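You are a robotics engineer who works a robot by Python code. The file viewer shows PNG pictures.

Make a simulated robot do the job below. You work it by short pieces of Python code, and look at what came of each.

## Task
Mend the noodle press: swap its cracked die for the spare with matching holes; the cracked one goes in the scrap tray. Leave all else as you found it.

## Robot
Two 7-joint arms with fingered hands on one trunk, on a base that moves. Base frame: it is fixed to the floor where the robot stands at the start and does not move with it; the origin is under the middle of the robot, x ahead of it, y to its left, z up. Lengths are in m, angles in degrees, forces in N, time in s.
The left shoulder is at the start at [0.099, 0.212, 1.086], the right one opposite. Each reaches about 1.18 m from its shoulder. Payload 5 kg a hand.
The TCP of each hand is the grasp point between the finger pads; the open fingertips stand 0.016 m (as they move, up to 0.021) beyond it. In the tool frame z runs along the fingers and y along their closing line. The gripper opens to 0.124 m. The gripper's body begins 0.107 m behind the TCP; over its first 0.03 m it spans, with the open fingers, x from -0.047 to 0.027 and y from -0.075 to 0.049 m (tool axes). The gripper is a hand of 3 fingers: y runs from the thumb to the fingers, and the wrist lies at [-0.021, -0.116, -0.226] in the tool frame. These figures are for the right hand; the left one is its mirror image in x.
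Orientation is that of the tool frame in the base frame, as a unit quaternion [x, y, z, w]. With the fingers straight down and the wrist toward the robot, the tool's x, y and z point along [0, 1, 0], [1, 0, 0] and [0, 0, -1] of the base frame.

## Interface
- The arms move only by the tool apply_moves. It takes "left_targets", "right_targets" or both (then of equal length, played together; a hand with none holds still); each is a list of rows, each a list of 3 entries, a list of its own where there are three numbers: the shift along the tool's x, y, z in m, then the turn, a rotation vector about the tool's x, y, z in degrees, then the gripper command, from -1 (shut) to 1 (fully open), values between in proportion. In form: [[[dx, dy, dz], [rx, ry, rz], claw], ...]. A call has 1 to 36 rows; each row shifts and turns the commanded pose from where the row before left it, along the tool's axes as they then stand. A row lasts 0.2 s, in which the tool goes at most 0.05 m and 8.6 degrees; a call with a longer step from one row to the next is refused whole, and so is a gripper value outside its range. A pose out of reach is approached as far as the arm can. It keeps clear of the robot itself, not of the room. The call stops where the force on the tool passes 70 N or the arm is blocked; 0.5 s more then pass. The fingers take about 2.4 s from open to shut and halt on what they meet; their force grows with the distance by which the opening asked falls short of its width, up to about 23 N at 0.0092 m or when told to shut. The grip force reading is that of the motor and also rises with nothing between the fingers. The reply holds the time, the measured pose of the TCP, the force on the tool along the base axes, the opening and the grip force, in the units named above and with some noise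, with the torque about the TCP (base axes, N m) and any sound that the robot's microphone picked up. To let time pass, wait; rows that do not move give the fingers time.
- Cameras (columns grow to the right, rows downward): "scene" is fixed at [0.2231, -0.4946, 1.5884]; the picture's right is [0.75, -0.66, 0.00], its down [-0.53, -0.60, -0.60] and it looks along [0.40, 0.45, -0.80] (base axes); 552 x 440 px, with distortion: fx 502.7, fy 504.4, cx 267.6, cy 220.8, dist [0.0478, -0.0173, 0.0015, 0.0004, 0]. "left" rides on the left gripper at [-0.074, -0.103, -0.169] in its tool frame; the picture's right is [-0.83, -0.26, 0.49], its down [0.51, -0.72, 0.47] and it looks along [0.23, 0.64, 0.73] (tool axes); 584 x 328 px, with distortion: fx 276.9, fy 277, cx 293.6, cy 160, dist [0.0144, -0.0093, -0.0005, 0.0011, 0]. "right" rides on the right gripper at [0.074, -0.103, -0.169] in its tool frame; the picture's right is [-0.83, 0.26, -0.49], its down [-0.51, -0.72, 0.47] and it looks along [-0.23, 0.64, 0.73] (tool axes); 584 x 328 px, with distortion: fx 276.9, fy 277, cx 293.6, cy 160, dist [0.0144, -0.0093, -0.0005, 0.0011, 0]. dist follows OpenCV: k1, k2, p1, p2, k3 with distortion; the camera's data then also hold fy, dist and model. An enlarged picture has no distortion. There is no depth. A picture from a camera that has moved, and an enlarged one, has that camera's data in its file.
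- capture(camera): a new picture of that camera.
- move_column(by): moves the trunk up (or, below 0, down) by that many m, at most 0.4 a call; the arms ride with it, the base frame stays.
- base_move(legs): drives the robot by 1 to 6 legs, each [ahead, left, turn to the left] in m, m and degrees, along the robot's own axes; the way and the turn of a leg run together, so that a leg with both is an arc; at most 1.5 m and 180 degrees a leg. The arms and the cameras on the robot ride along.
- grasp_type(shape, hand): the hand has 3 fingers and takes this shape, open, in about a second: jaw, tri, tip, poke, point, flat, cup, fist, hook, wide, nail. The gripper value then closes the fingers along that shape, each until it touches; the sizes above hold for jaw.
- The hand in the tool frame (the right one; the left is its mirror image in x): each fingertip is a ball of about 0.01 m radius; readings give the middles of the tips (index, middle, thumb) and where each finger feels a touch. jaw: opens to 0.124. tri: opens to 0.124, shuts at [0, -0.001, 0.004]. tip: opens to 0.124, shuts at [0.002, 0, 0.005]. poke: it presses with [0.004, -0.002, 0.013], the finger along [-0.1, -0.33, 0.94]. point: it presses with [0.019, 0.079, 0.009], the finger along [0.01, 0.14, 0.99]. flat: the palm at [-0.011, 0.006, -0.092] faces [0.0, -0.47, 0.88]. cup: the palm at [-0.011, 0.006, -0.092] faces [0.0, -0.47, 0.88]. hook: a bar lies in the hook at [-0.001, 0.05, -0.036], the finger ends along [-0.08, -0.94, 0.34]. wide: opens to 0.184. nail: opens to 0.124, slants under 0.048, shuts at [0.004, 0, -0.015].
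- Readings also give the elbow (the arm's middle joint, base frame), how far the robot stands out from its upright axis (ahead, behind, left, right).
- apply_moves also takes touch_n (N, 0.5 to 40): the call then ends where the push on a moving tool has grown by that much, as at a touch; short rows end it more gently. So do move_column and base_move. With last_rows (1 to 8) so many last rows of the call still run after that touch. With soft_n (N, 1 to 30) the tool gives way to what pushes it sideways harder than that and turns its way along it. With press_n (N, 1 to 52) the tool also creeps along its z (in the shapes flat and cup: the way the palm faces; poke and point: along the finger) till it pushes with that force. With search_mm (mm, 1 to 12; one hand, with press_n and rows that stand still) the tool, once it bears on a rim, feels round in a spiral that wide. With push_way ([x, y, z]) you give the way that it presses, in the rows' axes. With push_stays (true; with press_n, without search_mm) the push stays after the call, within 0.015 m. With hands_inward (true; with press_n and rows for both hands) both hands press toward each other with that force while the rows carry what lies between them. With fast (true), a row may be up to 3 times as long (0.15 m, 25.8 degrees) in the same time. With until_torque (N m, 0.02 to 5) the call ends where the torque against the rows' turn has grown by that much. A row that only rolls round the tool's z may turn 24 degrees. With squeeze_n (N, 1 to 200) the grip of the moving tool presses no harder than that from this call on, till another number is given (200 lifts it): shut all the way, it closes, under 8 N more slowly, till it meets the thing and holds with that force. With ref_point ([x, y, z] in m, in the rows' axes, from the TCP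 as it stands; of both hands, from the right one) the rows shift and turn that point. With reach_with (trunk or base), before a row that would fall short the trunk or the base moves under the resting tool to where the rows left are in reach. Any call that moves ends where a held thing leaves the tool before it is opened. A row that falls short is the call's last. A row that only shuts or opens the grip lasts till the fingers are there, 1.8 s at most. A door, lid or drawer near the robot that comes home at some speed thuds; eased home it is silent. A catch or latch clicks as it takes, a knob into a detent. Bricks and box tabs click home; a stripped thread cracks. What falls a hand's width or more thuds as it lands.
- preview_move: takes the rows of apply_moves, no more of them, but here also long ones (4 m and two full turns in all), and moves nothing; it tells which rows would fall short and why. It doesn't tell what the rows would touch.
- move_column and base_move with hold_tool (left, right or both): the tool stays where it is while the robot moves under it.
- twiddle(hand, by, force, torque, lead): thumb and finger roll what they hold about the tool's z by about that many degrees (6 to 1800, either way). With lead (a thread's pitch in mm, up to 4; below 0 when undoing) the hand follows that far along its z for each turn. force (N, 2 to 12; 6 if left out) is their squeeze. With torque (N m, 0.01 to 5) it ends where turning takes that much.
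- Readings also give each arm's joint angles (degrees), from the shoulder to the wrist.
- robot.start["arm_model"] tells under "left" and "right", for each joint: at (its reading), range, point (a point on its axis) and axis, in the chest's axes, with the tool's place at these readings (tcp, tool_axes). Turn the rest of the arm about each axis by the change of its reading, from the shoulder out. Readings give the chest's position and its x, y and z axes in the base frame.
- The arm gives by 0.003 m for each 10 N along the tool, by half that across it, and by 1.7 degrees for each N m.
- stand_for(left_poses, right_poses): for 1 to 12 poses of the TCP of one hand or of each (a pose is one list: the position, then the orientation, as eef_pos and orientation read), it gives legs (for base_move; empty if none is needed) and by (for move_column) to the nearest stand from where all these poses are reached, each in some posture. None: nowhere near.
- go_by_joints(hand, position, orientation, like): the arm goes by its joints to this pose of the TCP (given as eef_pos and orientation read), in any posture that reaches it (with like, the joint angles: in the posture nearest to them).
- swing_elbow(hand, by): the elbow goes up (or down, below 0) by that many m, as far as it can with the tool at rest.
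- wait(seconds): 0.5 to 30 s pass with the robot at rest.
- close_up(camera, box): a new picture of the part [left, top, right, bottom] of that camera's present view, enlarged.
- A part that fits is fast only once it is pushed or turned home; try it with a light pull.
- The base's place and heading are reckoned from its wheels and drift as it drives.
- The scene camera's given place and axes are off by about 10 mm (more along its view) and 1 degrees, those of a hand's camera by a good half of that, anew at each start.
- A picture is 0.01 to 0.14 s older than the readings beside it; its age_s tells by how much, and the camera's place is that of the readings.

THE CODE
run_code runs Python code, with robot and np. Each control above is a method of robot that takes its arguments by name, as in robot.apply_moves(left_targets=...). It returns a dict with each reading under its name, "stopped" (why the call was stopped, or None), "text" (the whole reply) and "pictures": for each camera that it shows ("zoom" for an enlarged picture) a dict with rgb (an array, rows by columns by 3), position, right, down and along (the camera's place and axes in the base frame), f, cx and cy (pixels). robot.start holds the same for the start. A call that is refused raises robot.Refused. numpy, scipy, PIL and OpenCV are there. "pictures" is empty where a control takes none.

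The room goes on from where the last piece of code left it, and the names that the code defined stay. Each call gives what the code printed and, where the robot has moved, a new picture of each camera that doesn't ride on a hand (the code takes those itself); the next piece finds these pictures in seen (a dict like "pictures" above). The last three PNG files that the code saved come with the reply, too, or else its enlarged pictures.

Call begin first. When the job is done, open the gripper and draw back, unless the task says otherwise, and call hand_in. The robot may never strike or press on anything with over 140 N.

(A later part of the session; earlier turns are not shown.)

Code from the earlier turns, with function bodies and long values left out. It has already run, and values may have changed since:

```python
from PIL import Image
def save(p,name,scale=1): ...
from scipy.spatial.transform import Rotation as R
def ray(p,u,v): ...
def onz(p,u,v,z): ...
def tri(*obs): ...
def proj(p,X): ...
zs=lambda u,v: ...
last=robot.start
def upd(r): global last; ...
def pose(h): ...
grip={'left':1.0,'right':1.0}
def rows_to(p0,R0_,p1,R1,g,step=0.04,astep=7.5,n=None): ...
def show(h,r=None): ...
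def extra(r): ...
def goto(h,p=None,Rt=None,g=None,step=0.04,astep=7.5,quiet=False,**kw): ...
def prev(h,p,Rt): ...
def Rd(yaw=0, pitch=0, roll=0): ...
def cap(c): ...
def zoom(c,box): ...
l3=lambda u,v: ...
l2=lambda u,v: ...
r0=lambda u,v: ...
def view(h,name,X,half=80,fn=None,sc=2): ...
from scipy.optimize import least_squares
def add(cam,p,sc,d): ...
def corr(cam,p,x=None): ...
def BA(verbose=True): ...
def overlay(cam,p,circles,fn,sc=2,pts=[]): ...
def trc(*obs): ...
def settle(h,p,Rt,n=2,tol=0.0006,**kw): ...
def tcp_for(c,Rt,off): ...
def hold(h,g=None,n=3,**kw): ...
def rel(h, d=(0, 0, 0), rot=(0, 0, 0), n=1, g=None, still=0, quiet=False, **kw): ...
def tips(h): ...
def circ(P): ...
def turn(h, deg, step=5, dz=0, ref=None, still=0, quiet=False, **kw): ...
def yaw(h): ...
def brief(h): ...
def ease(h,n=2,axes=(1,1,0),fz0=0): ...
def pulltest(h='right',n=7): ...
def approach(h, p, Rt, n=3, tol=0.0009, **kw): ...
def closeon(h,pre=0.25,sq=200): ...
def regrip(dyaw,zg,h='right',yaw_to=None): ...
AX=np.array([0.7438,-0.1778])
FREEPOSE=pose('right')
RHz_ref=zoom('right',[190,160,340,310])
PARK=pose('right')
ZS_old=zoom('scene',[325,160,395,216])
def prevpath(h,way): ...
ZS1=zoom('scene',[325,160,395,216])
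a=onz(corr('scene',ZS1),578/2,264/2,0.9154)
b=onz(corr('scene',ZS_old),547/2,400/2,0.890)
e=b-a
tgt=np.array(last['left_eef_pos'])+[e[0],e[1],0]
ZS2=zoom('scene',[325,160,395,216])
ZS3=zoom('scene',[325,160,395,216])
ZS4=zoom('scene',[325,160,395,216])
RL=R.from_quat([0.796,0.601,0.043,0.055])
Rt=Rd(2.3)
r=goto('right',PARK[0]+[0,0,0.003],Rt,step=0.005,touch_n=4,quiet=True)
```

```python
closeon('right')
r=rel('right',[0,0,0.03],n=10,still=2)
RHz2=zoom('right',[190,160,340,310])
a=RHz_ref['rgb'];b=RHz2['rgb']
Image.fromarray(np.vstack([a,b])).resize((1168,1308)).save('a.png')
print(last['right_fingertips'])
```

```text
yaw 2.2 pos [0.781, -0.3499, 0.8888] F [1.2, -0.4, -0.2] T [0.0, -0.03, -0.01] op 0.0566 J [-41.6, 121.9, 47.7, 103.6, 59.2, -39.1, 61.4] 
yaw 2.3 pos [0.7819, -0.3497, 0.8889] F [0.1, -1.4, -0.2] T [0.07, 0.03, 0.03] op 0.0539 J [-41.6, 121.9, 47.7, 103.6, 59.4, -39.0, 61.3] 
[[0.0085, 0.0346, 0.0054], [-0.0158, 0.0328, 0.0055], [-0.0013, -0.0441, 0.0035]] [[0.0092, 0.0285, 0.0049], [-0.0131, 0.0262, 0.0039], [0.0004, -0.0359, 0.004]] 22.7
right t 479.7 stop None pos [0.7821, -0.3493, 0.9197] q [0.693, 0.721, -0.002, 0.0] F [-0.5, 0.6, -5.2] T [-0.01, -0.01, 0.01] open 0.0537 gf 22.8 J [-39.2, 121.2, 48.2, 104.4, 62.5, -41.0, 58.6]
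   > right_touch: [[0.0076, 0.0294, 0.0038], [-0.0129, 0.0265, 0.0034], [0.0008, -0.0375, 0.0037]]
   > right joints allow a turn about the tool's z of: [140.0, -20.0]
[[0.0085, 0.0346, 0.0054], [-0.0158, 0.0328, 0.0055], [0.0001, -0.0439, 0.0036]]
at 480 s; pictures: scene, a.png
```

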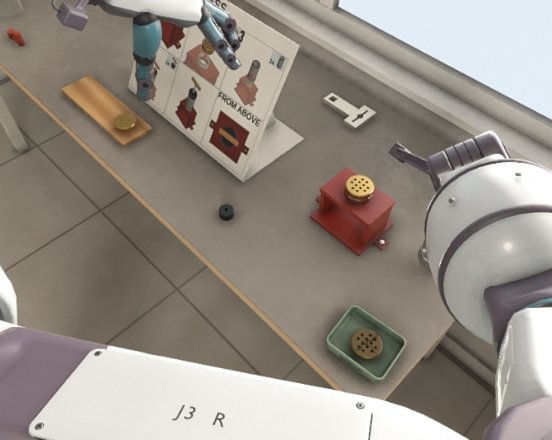

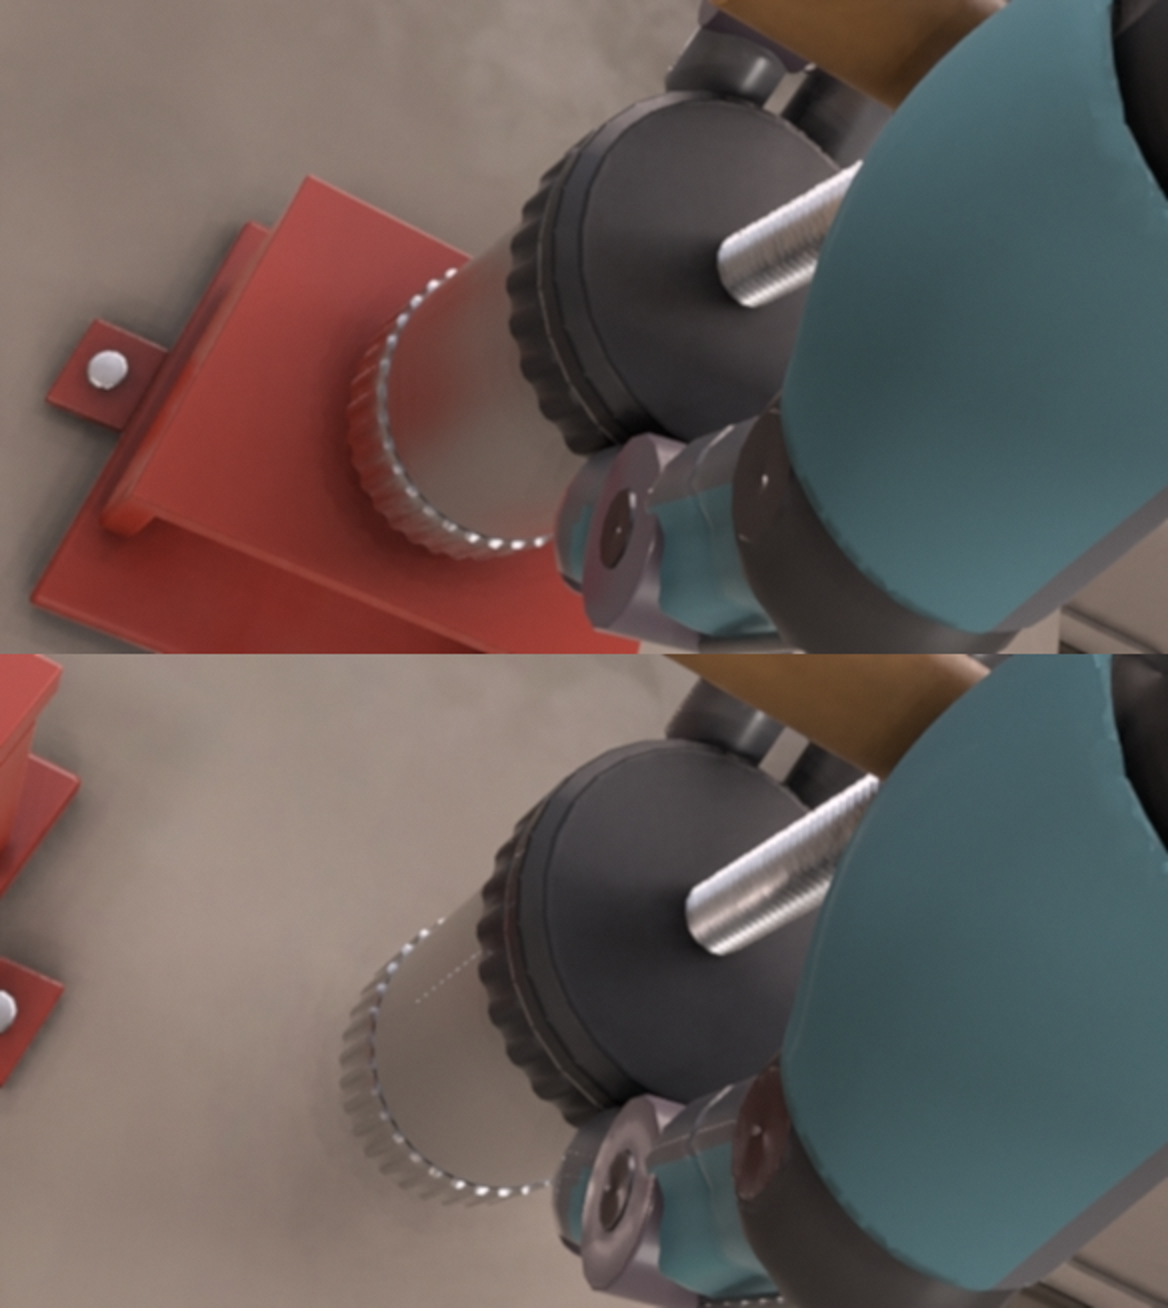

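```python
r=rel('right',[0,0,-0.036],n=24,touch_n=3.5,quiet=True)
for i in range(4):
    rel('right',[0,0,-0.0012],still=4,quiet=True);brief('right')
    if last['right_ft_force'][2]>-1: break
hold('right',0.5,5)
upd(robot.wait(seconds=0.8));brief('right')
RHz3=zoom('right',[190,160,340,310]);save(RHz3,'a.png',2)
ZLp=zoom('left',[390,0,510,120]);save(ZLp,'b.png',2)
```

```text
yaw 2.3 pos [0.7821, -0.3482, 0.8891] F [0.3, 1.0, -0.6] T [0.0, 0.0, 0.0] op 0.0518 J [-41.8, 122.0, 47.7, 103.5, 59.2, -38.9, 61.5] 
right t 489.6 stop None pos [0.7821, -0.3481, 0.8893] q [0.693, 0.721, -0.002, 0.0] F [0.1, -0.6, 0.8] T [0.02, -0.01, -0.02] open 0.0921 gf 0.0 J [-41.8, 122.0, 47.7, 103.4, 59.3, -39.0, 61.4]
   > right joints allow a turn about the tool's z of: [140.0, -20.0]
yaw 2.3 pos [0.7821, -0.3482, 0.8893] F [0.4, -0.2, 0.8] T [0.03, 0.02, -0.02] op 0.0921 J [-41.8, 122.0, 47.7, 103.4, 59.3, -39.0, 61.4]
at 490 s; pictures: scene, a.png, b.png
```

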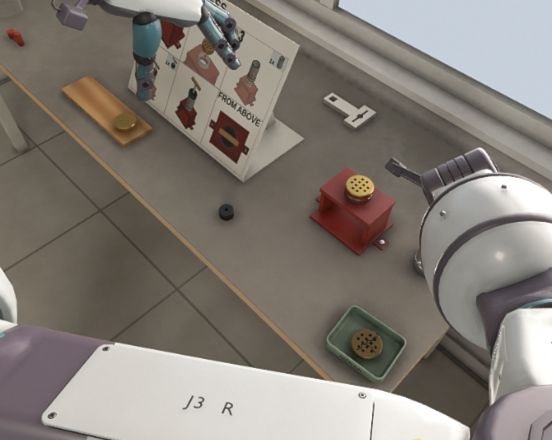

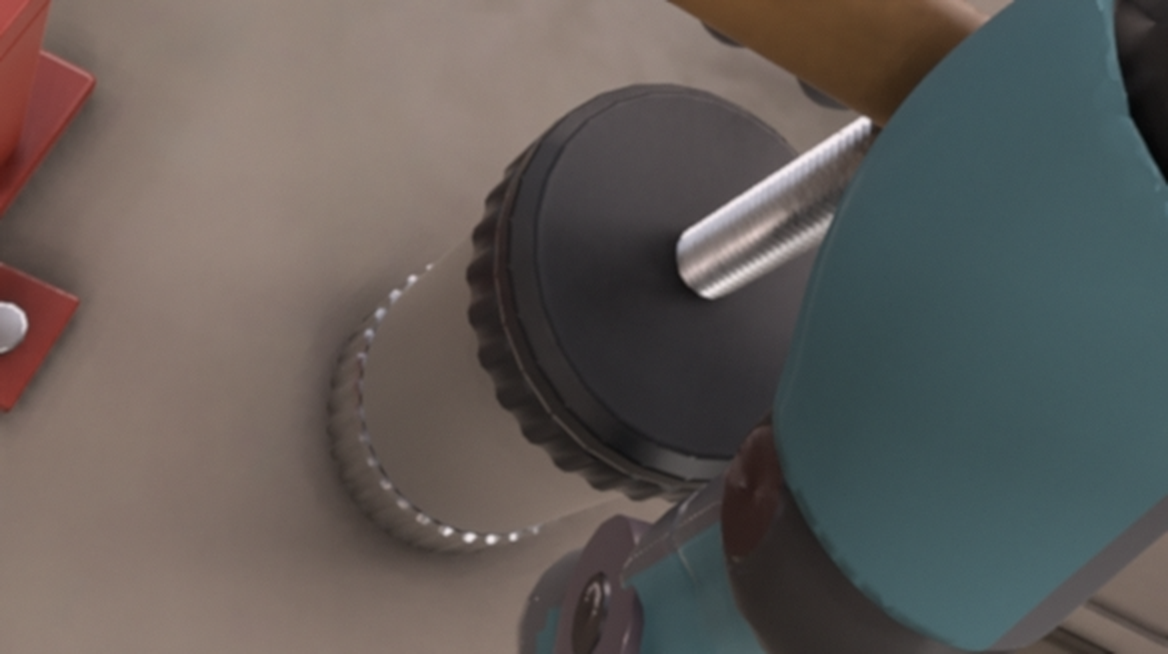

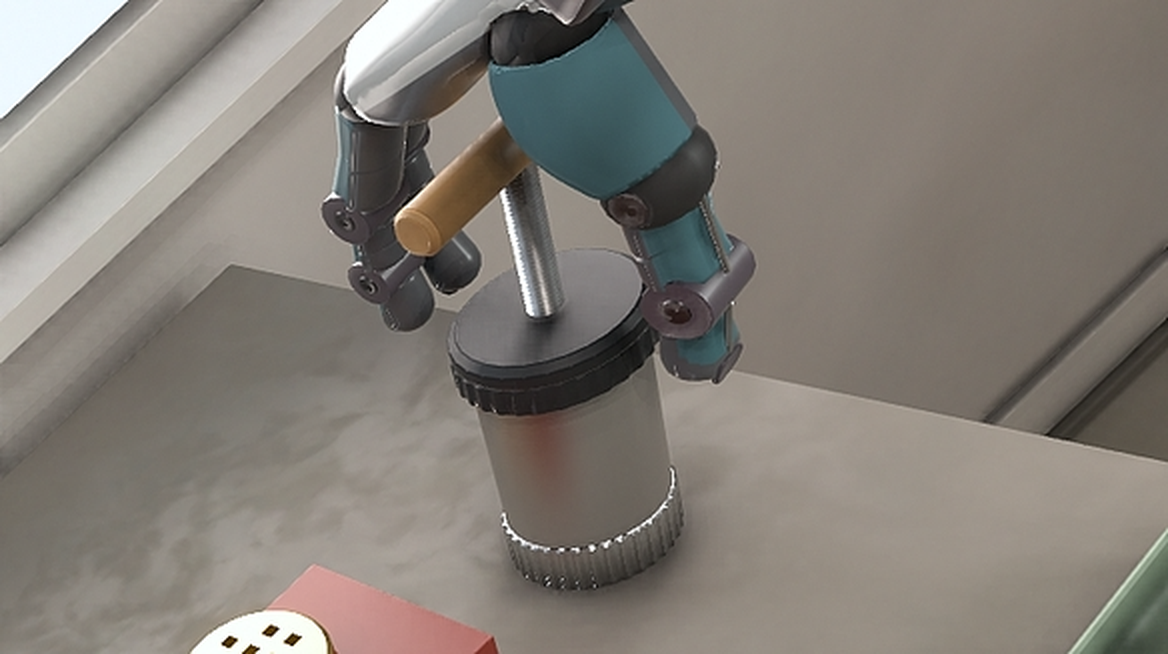

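```python
p0,Rh=pose('right')
a=onz(corr('right',RHz3),703/2,264/2,0.897);print('cap',a,Rh.inv().apply(a-p0))
print('tri',trc(('right',RHz3,2,703,264),('left',ZLp,2,544,310)))
b=onz(corr('right',RHz_ref),744/2,271/2,0.9785+0.006+0.008);print('ref cap',b,FREEPOSE[1].inv().apply(b-FREEPOSE[0]))
def ringfit(cam,p,pts,z,rad=0.0295,sc=2):
    P=np.array([onz(corr(cam,p),(u+.5)/sc-.5,(v+.5)/sc-.5,z)[:2] for u,v in pts])
    s=least_squares(lambda c:np.linalg.norm(P-c,axis=1)-rad,P.mean(0)+[0.01,-0.01]);return s.x,np.abs(s.fun).max(),circ(P)
print('ring',ringfit('right',RHz3,[(412,280),(380,314),(362,363),(364,437),(386,485),(425,519),(469,538),(514,537)],0.782+0.023))
print('ref ring',ringfit('right',RHz_ref,[(451,273),(417,301),(391,341),(383,393),(397,470),(429,514),(473,538),(517,545)],0.864+0.014+0.023))
```

```text
cap [ 0.7772 -0.3464  0.897 ] [ 0.002  -0.0048 -0.0077]
tri (array([ 0.7825, -0.349 ,  0.889 ]), [0.0008, 0.0008])
ref cap [ 0.745  -0.1813  0.9925] [-0.0058 -0.0011 -0.0057]
ring (array([ 0.7779, -0.3474]), np.float64(0.00023578989970397465), (array([ 0.7781, -0.3475]), np.float64(0.029697258775895328)))
ref ring (array([ 0.7434, -0.1788]), np.float64(0.0006950249119658837), (array([ 0.7442, -0.1797]), np.float64(0.03043388532111002)))
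at 490 s; pictures: none, as the robot has not moved
```

```python
Rt=Rd(2.3)
approach('right',tcp_for([0.7792,-0.3476,0.8885],Rt,[-0.002,-0.0018,0]),Rt,tol=0.0008,n=4)
RHa=zoom('right',[190,160,340,310])
closeon('right')
r=rel('right',[0,0,0.03],n=10,still=2)
RHb=zoom('right',[190,160,340,310])
Image.fromarray(np.vstack([RHa['rgb'],RHb['rgb']])).resize((1168,1308)).save('a.png')
print(last['right_fingertips'])
```

```text
yaw 2.4 pos [0.7813, -0.3455, 0.888] F [1.0, -0.3, 0.8] T [-0.02, -0.03, 0.01] op 0.0921 J [-42.1, 122.0, 47.8, 103.7, 58.5, -38.6, 62.3] 
yaw 2.3 pos [0.7813, -0.3456, 0.8879] F [0.6, 0.5, 0.8] T [-0.03, 0.04, 0.0] op 0.0575 J [-42.1, 122.0, 47.8, 103.6, 58.6, -38.7, 62.3] 
yaw 2.3 pos [0.7817, -0.3456, 0.888] F [1.0, -0.4, -0.7] T [-0.04, 0.04, -0.03] op 0.0531 J [-42.1, 122.0, 47.8, 103.6, 58.5, -38.6, 62.3] 
[[0.0085, 0.0346, 0.0058], [-0.015, 0.0316, 0.0049], [0.0003, -0.0447, 0.0046]] [[0.0079, 0.0283, 0.0044], [-0.0118, 0.0258, 0.0043], [0.0, -0.037, 0.0039]] 22.7
right t 500.8 stop None pos [0.7816, -0.3461, 0.917] q [0.693, 0.721, 0.003, 0.001] F [-0.6, 0.4, -3.4] T [0.01, 0.0, 0.05] open 0.0527 gf 23.2 J [-38.8, 121.4, 47.6, 104.6, 61.9, -40.2, 59.8]
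   > right_touch: [[0.0081, 0.0275, 0.0039], [-0.0115, 0.0262, 0.0051], [0.0003, -0.0368, 0.004]]
   > right joints allow a turn about the tool's z of: [140.0, -20.0]
[[0.0085, 0.0346, 0.0058], [-0.015, 0.0316, 0.0049], [0.0003, -0.0447, 0.0046]]
at 501 s; pictures: scene, a.png
```

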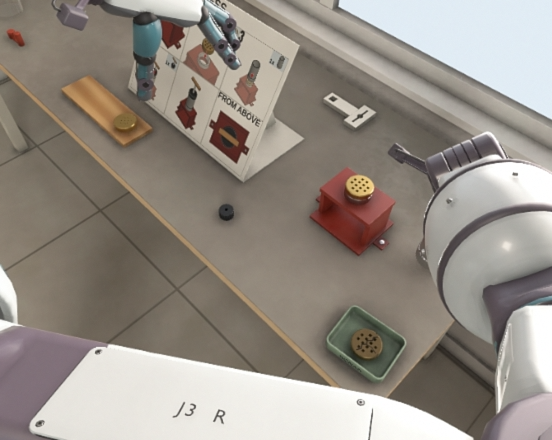

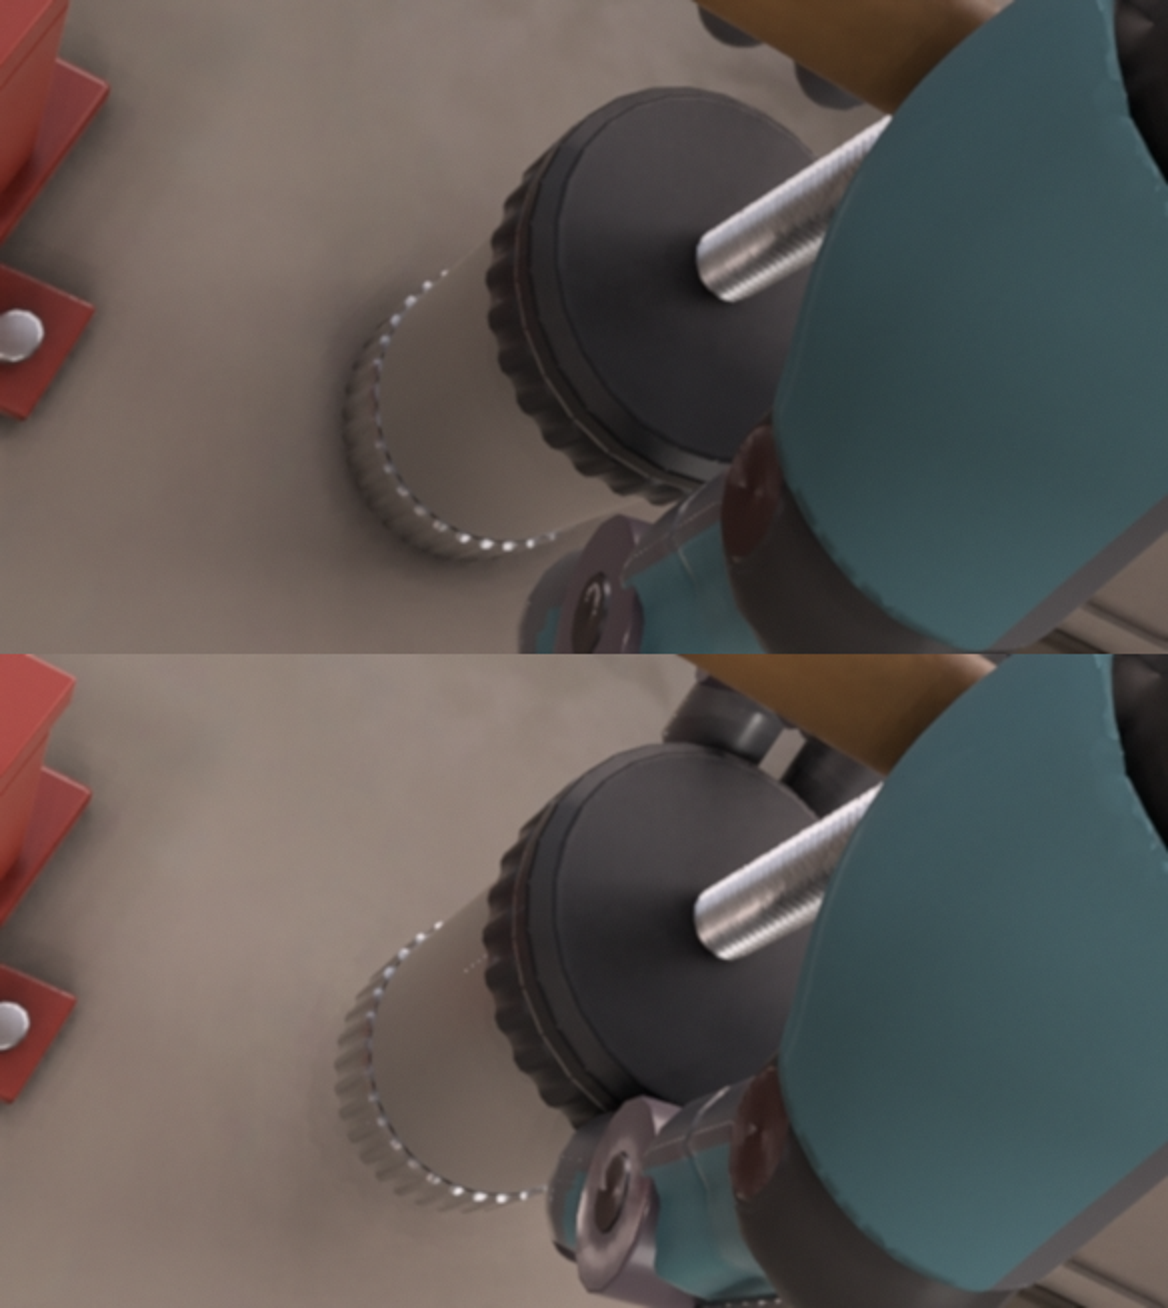

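```python
Rt=Rd(2.2)
goto('right',[0.78,-0.345,1.04],Rt,step=0.015)
goto('right',[0.747,-0.1776,1.04],Rt,step=0.015)
goto('right',[0.747,-0.1776,1.012],Rt,step=0.005)
approach('right',[0.747,-0.1776,1.004],Rt,tol=0.0008)
RHc=zoom('right',[190,160,340,310]);save(RHc,'a.png',2)
c=proj(corr('left',cap('left')),[*AX,0.90]);BL=[c[0]-56,c[1]-36,c[0]+56,c[1]+27];ZLc=zoom('left',BL)
ZSc=zoom('scene',[325,150,395,206])
zb=last['right_eef_pos'][2]-0.106
CX=np.array([0.7446,-0.1783])
C=[([*CX,zb],0.0305,'lime'),([*CX,zb+0.021],0.0295,'yellow'),([*CX,0.878],0.026,'red')]
overlay('left',ZLc,C,'b.png');overlay('scene',ZSc,C,'c.png');overlay('right',RHc,C,'a.png')
```

```text
right t 503.1 stop None pos [0.7812, -0.3453, 1.0405] q [0.693, 0.721, -0.001, 0.001] F [-0.5, -0.5, -3.4] T [-0.02, 0.0, 0.02] open 0.0528 gf 22.9 J [-27.8, 120.4, 49.4, 105.6, 75.4, -48.7, 49.7]
   > right_touch: [[0.0072, 0.0284, 0.0046], [-0.0118, 0.0265, 0.0051], [0.0003, -0.0376, 0.0044]]
   > right joints allow a turn about the tool's z of: [140.0, -190.0]
right t 506.1 stop None pos [0.7466, -0.1775, 1.0403] q [0.693, 0.721, -0.001, 0.001] F [0.3, -1.1, -5.8] T [0.02, -0.02, -0.02] open 0.0527 gf 23.1 J [-30.2, 133.2, 53.6, 114.4, 67.8, -54.8, 73.5]
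   > right_touch: [[0.0079, 0.0282, 0.0041], [-0.012, 0.026, 0.005], [0.0006, -0.0368, 0.0035]]
   > right joints allow a turn about the tool's z of: [80.0, -150.0]
right t 507.9 stop None pos [0.7474, -0.1774, 1.0125] q [0.695, 0.719, -0.002, -0.002] F [-0.1, -0.1, -4.0] T [-0.01, 0.02, -0.03] open 0.0527 gf 23.3 J [-32.2, 133.5, 52.5, 114.5, 64.8, -53.5, 76.0]
   > right_touch: [[0.0077, 0.0278, 0.004], [-0.0113, 0.026, 0.0047], [0.0002, -0.0371, 0.0043]]
   > right joints allow a turn about the tool's z of: [80.0, -150.0]
yaw 2.4 pos [0.7466, -0.1781, 1.0039] F [-0.3, -0.3, -4.9] T [0.0, 0.01, 0.0] op 0.0527 J [-33.2, 133.2, 53.0, 114.4, 64.0, -53.3, 75.6]
at 512 s; pictures: scene, b.png, c.png, a.png
```

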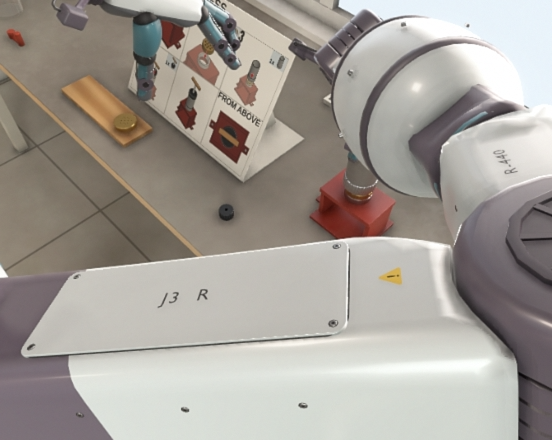

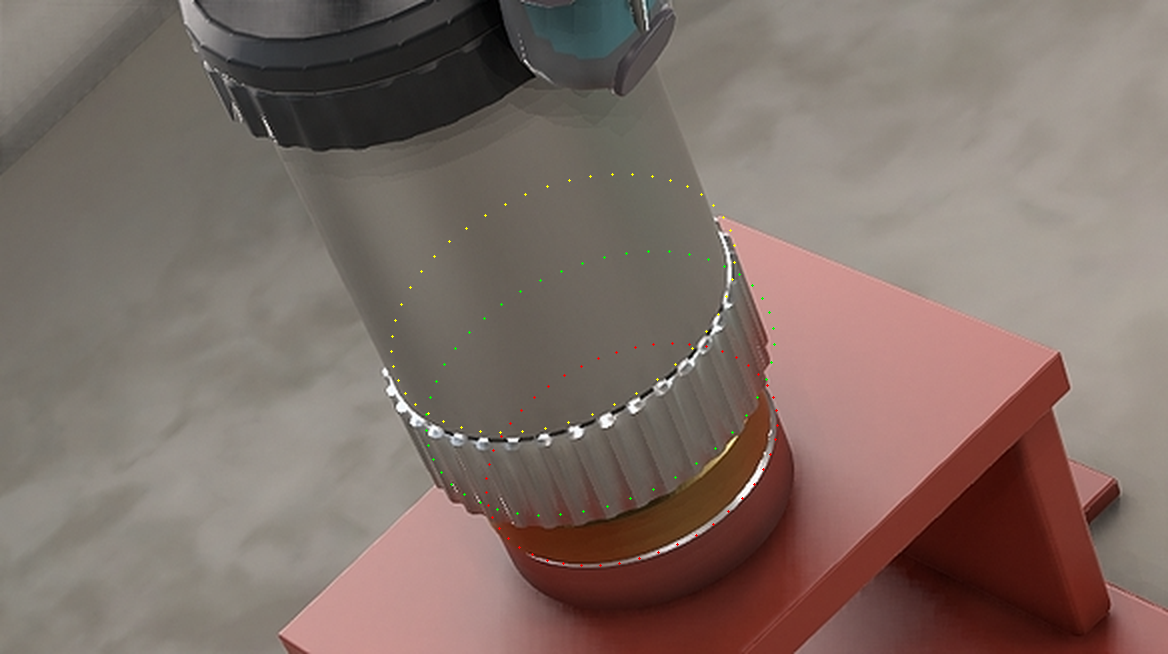

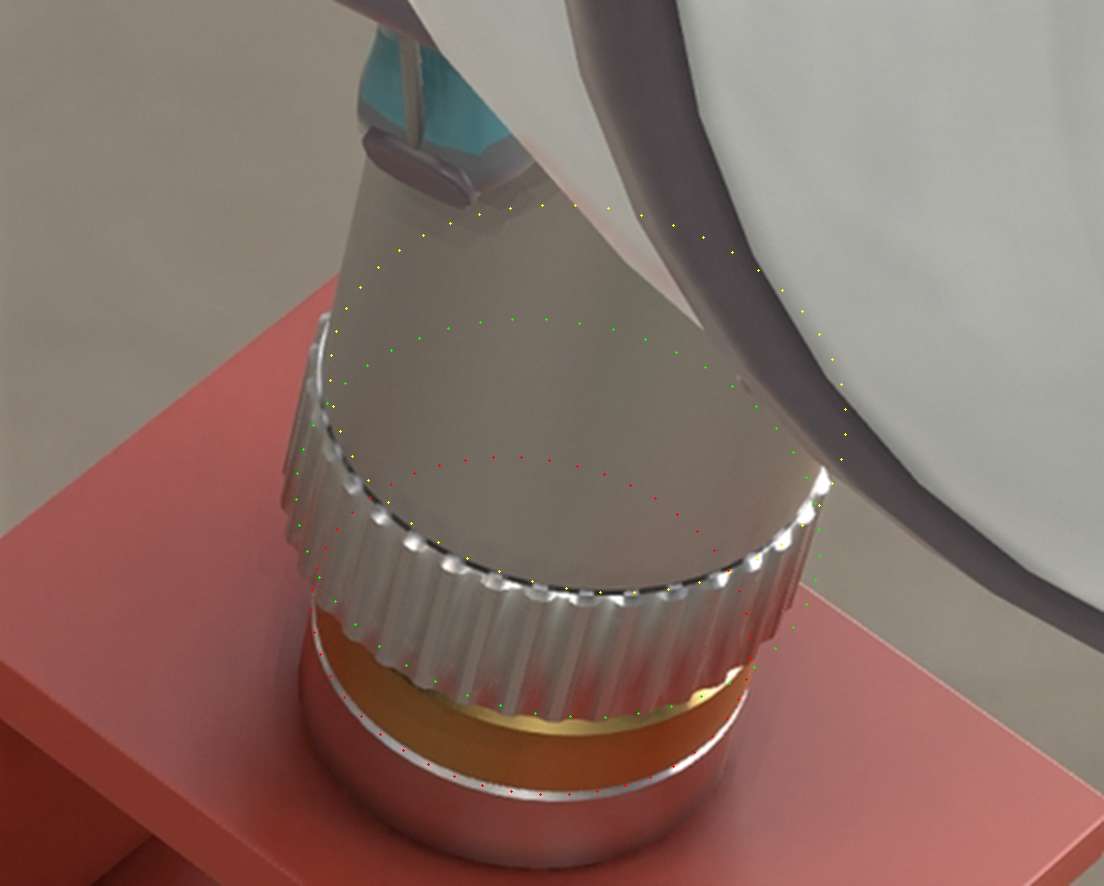

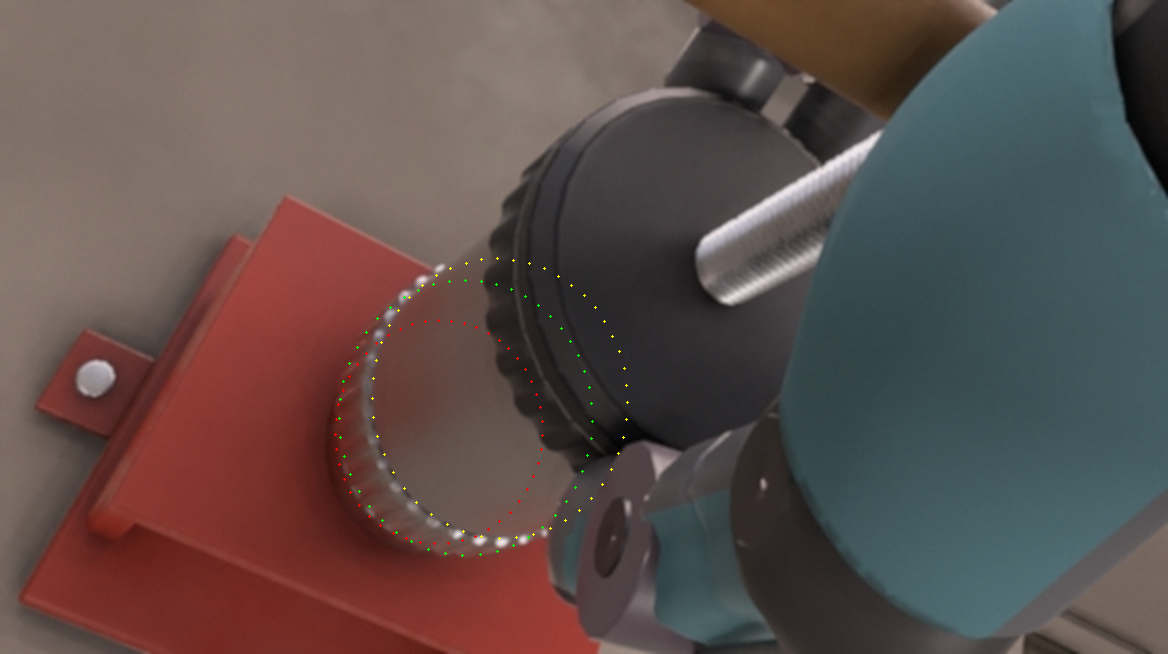

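```python
tgt=np.array([0.7473,-0.1795,1.002])
approach('right',tgt,Rt,tol=0.0007)
ZSc=zoom('scene',[325,150,395,206])
zb=last['right_eef_pos'][2]-0.106
C=[([*CX,zb],0.0305,'lime'),([*CX,zb+0.021],0.0295,'yellow'),([*CX,0.878],0.026,'red')]
overlay('scene',ZSc,C,'a.png')
r=rel('right',[0,0,-0.028],n=28,touch_n=4)
upd(robot.wait(seconds=0.6));brief('right')
ZLc=zoom('left',BL);ZSc=zoom('scene',[325,150,395,206])
zb=last['right_eef_pos'][2]-0.106
C=[([*CX,zb],0.0305,'lime'),([*CX,zb+0.021],0.0295,'yellow')]
overlay('left',ZLc,C,'b.png');overlay('scene',ZSc,C,'c.png')
```

```text
yaw 2.1 pos [0.7478, -0.1793, 1.0021] F [-0.1, 0.0, -5.2] T [0.01, -0.02, 0.0] op 0.0527 J [-33.3, 133.1, 52.8, 114.6, 63.1, -53.4, 76.4] 
right t 520.1 stop stopped in row 28 (right hand): the force on the tool changed by as much as was asked; the commanded pose now lies on the row's line, as far along as the tool got pos [0.7475, -0.1781, 0.9796] q [0.693, 0.721, -0.001, 0.001] F [-1.3, 0.5, -2.2] T [-0.04, 0.05, 0.0] open 0.0526 gf 23.4 J [-35.1, 133.5, 52.0, 114.4, 60.6, -52.4, 78.3]
   > right_touch: [[0.0079, 0.0281, 0.0044], [-0.0119, 0.0267, 0.005], [0.0006, -0.0364, 0.0036]]
   > right joints allow a turn about the tool's z of: [80.0, -150.0]
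   > stopped in row 28 (right hand): the force on the tool changed by as much as was asked; the commanded pose now lies on the row's line, as far along as the tool got
yaw 2.3 pos [0.7475, -0.1781, 0.9796] F [-0.1, 0.1, -2.4] T [-0.05, 0.08, -0.01] op 0.0526 J [-35.1, 133.5, 52.0, 114.4, 60.6, -52.4, 78.3]
at 521 s; pictures: scene, a.png, b.png, c.png
```

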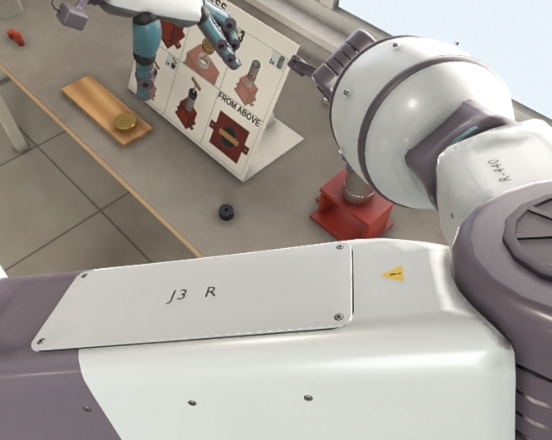

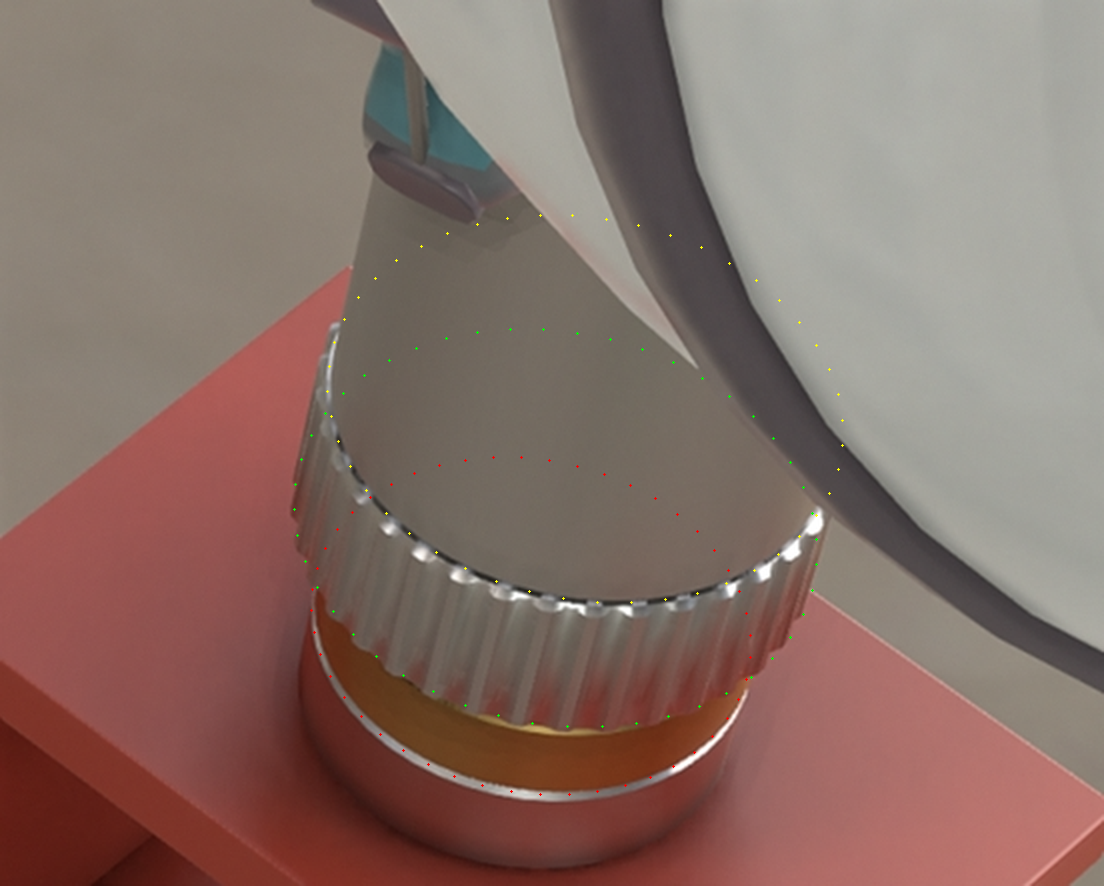

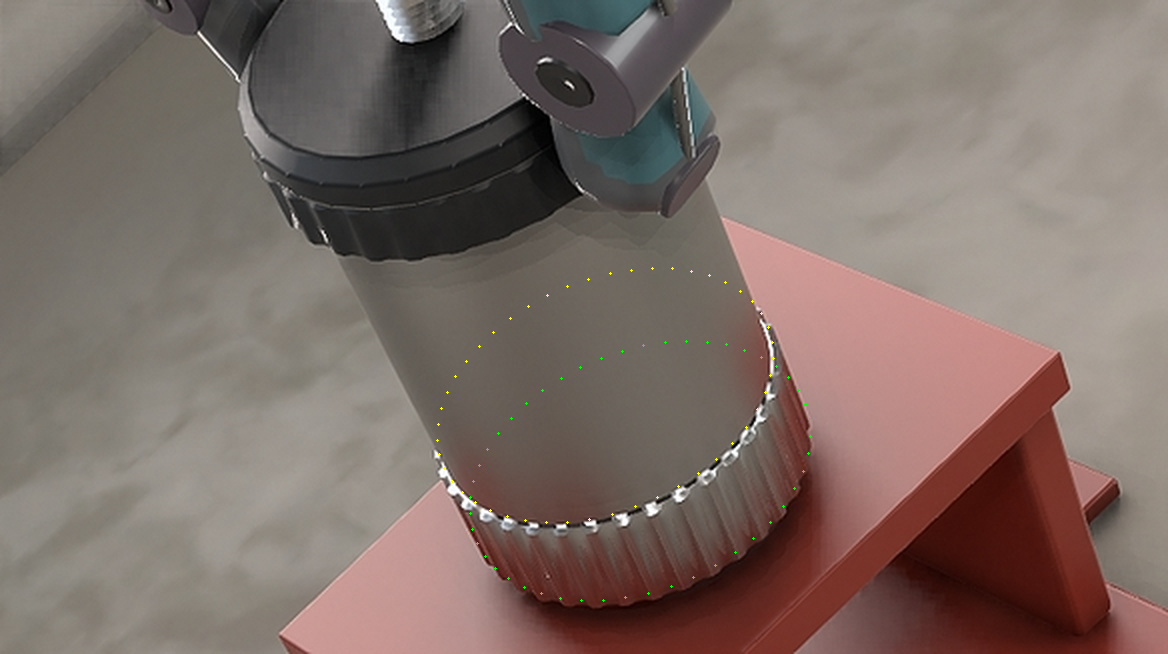

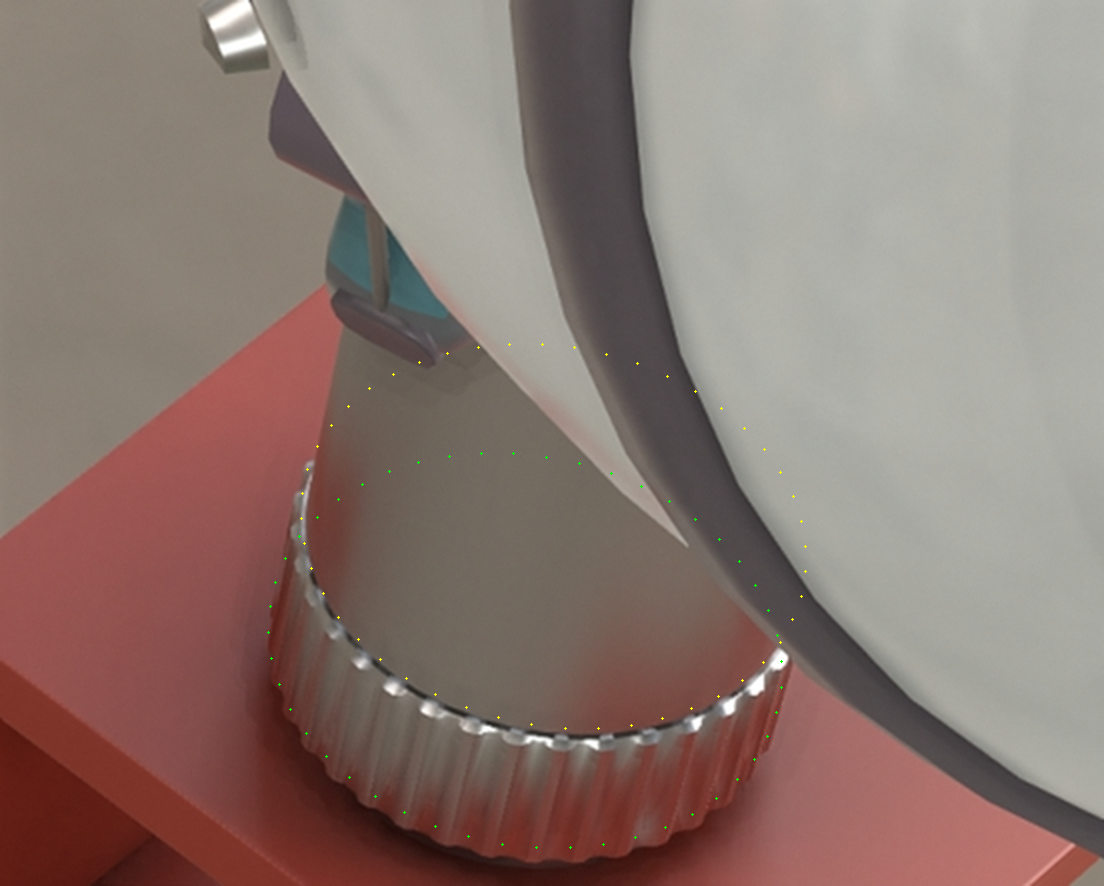

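```python
REF=[-0.0018,-0.0028,0]
hold('right',None,5,press_n=4)
done=0
for i in range(3):
    r=turn('right',-20,step=4,ref=REF,until_torque=0.3,press_n=4,still=2,quiet=True); done+=20; print(done,end=' '); brief('right')
    if r['stopped']: break
save(zoom('left',BL),'a.png',2)
```

```text
right t 521.8 stop None pos [0.7475, -0.1779, 0.9795] q [0.694, 0.72, 0.001, 0.001] F [-1.1, 0.6, -0.9] T [0.04, 0.07, -0.03] open 0.0526 gf 23.2 J [-35.2, 133.6, 52.0, 114.4, 60.5, -52.4, 78.4]
   > right_touch: [[0.0072, 0.0272, 0.0039], [-0.0114, 0.0263, 0.0052], [-0.0006, -0.0368, 0.0038]]
   > right joints allow a turn about the tool's z of: [80.0, -150.0]
20 yaw -17.7 pos [0.7474, -0.1807, 0.9783] F [-2.4, 2.3, -1.0] T [0.0, 0.03, 0.03] op 0.0528 J [-35.7, 137.8, 52.8, 114.3, 60.4, -65.3, 98.5] 
40 yaw -37.8 pos [0.7462, -0.1806, 0.979] F [-4.4, -0.4, 0.0] T [0.02, 0.11, 0.06] op 0.0528 J [-36.5, 142.8, 53.6, 111.9, 65.7, -77.1, 115.8] 
60 yaw -57.7 pos [0.745, -0.1812, 0.9786] F [-3.7, 0.0, -0.9] T [0.03, 0.07, 0.02] op 0.0531 J [-37.7, 147.3, 54.6, 107.2, 74.3, -86.6, 130.5]
at 527 s; pictures: scene, a.png
```

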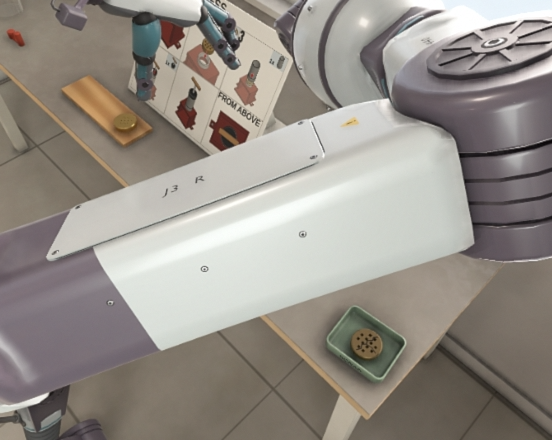

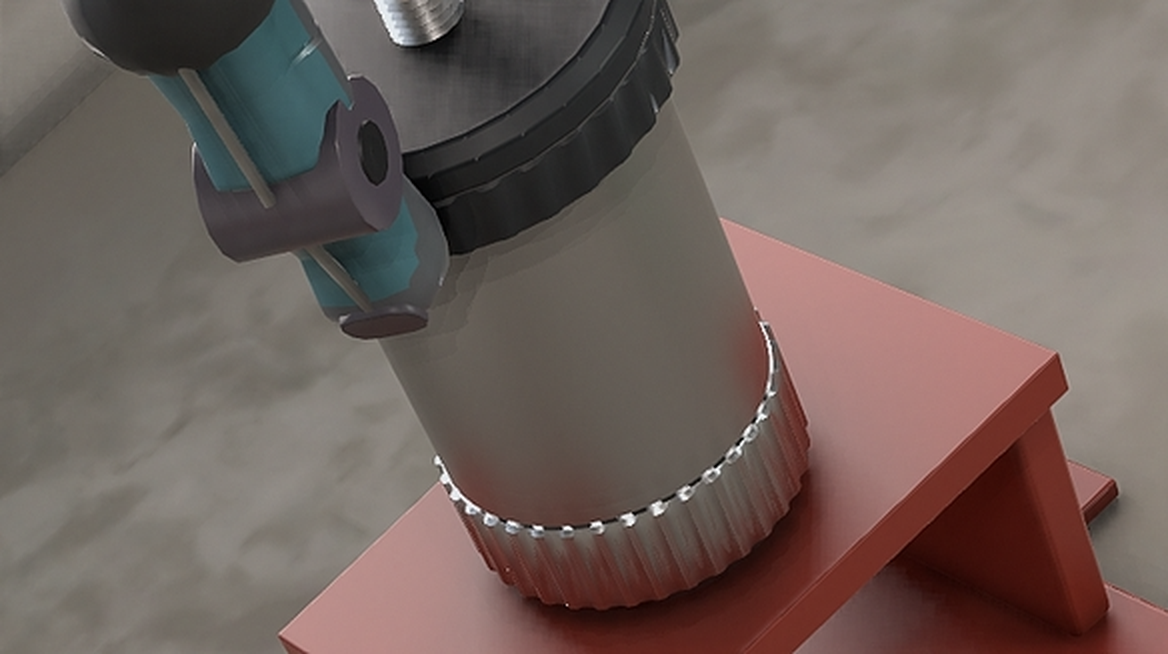

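```python
free=pulltest(n=8);brief('right')
if not free:
    grip['right']=0.9;upd(robot.apply_moves(right_targets=[[[0,0,0],[0,0,0],0.9]]*4))
    rel('right',[0,0,0.11],n=8,quiet=True);brief('right');print(last['right_elbow'])
    r=upd(robot.swing_elbow(hand='right',by=-0.06));brief('right');print(last['right_elbow'])
    r=turn('right',180,step=6,quiet=True,still=2);brief('right');print(last['right_elbow'])
```

```text
pull: rose 0.0003 held [-7.2, 2.0, -4.4]
yaw -57.8 pos [0.745, -0.1814, 0.9789] F [-7.2, 2.0, -4.4] T [0.0, 0.05, 0.05] op 0.0528 J [-41.6, 145.7, 59.0, 106.9, 72.0, -89.9, 129.4] 
yaw -57.8 pos [0.7454, -0.18, 1.0878] F [0.5, 0.1, 0.7] T [0.02, 0.04, 0.02] op 0.1174 J [-36.5, 143.6, 66.4, 106.4, 77.0, -97.4, 123.0] 
[0.444, -0.4673, 1.3996]
yaw -57.8 pos [0.7461, -0.1809, 1.0895] F [0.3, 0.7, 0.4] T [0.0, 0.03, -0.01] op 0.1174 J [-47.4, 141.2, 80.6, 106.4, 69.5, -107.0, 120.3] 
[0.4566, -0.4831, 1.3337]
yaw 122.2 pos [0.7466, -0.181, 1.0889] F [0.1, -0.3, -1.5] T [0.0, 0.04, 0.0] op 0.1174 J [-54.5, 138.4, 86.7, 78.3, 132.0, -89.6, -84.6] 
[0.4524, -0.5007, 1.2858]
at 542 s; pictures: scene
```

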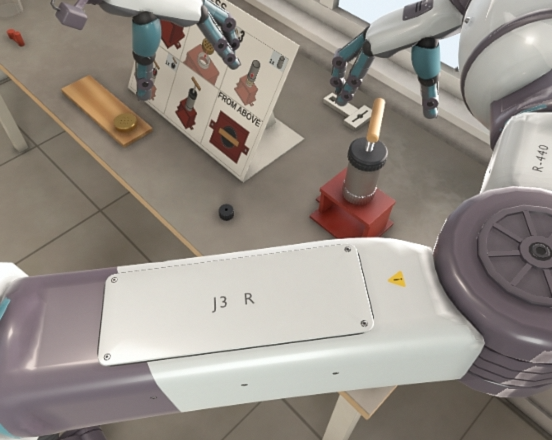

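```python
AX=np.array([0.7442,-0.178]);OFF=np.array([-0.0018,-0.0015,0]);REF=[-0.0019,-0.0018,0]
def down_grip(y,zg,h='right'):
    Rt=Rd(y)
    approach(h,tcp_for([*AX,1.088],Rt,OFF),Rt,n=2,tol=0.0015)
    r=goto(h,tcp_for([*AX,zg+0.003],Rt,OFF),Rt,step=0.005,touch_n=4,quiet=True)
    assert not r['stopped'],r['stopped']
    approach(h,tcp_for([*AX,zg],Rt,OFF),Rt)
    closeon(h)
def screw(nsteps,st=30,tq=0.25):
    global done
    for i in range(nsteps):
        y0=yaw('right')
        r=turn('right',-st,step=4,dz=-0.003*st/360,ref=REF,until_torque=tq,still=3,quiet=True); done+=y0-yaw('right'); print(round(done),end=' '); brief('right')
        if r['stopped'] or abs(last['right_wrist_torque'][2])>tq: return True
        if np.linalg.norm(last['right_ft_force'][:2])>6: ease('right',1)
    return False
down_grip(122.2,0.978)
tight=screw(6)
save(zoom('left',BL),'a.png',2)
```

```text
yaw 122.2 pos [0.7415, -0.1768, 1.087] F [-1.1, 0.0, 0.8] T [-0.01, -0.04, -0.04] op 0.1174 J [-54.6, 138.2, 86.7, 79.2, 132.4, -89.2, -84.1] 
yaw 122.2 pos [0.7413, -0.1778, 0.9776] F [0.4, 0.1, -1.4] T [-0.03, -0.01, 0.0] op 0.1174 J [-57.6, 138.7, 77.3, 79.6, 133.2, -80.2, -91.0] 
yaw 122.2 pos [0.7414, -0.1779, 0.9773] F [-0.6, -0.3, -0.2] T [-0.05, -0.03, 0.01] op 0.0592 J [-57.6, 138.7, 77.2, 79.6, 133.1, -80.1, -90.9] 
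yaw 122.0 pos [0.7414, -0.178, 0.9772] F [-0.2, -0.4, 0.1] T [-0.06, -0.05, -0.04] op 0.0558 J [-57.6, 138.6, 77.2, 79.6, 133.1, -80.1, -90.9] 
[[0.0078, 0.0368, 0.0041], [-0.0159, 0.0357, 0.0057], [0.0001, -0.0409, 0.0047]] [[0.0065, 0.0318, 0.0034], [-0.0116, 0.0302, 0.0052], [-0.001, -0.0333, 0.0041]] 23.0
89 yaw 92.6 pos [0.7436, -0.1763, 0.978] F [-2.4, -0.3, 0.1] T [-0.03, -0.02, 0.02] op 0.0553 J [-54.2, 131.9, 73.2, 89.6, 129.4, -59.8, -64.5] 
120 yaw 62.2 pos [0.7433, -0.1754, 0.9774] F [-1.7, -2.3, 0.0] T [-0.1, 0.02, 0.01] op 0.0544 J [-45.4, 128.5, 62.0, 100.6, 114.5, -39.7, -26.3] 
150 yaw 32.4 pos [0.7455, -0.1756, 0.9777] F [-5.6, -2.2, 0.8] T [-0.06, 0.03, 0.01] op 0.0536 J [-34.0, 131.7, 47.7, 109.5, 80.8, -32.2, 34.1] 
yaw 32.4 pos [0.7455, -0.1757, 0.9777] F [-2.9, -3.1, -1.1] T [-0.03, 0.03, 0.05] op 0.0536 J [-34.0, 131.7, 47.7, 109.6, 80.7, -32.2, 34.3] 
180 yaw 2.4 pos [0.7452, -0.175, 0.9777] F [-3.4, -1.7, 0.3] T [0.02, -0.02, 0.05] op 0.0536 J [-34.5, 134.9, 49.5, 114.2, 60.5, -50.6, 79.7] 
210 yaw -27.6 pos [0.7445, -0.1763, 0.9758] F [-3.6, 0.0, -0.4] T [0.03, 0.04, 0.02] op 0.054 J [-37.5, 140.1, 54.6, 113.4, 62.1, -72.6, 107.0] 
240 yaw -57.6 pos [0.7462, -0.1779, 0.9766] F [-5.8, -1.7, -1.7] T [-0.03, -0.01, 0.04] op 0.0533 J [-43.8, 145.5, 61.2, 106.7, 70.7, -91.5, 129.1] 
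yaw -57.7 pos [0.7457, -0.1779, 0.9765] F [-3.5, -0.3, 0.3] T [-0.07, -0.02, 0.04] op 0.0533 J [-43.8, 145.4, 61.2, 106.8, 70.7, -91.6, 129.3]
at 577 s; pictures: scene, a.png
```

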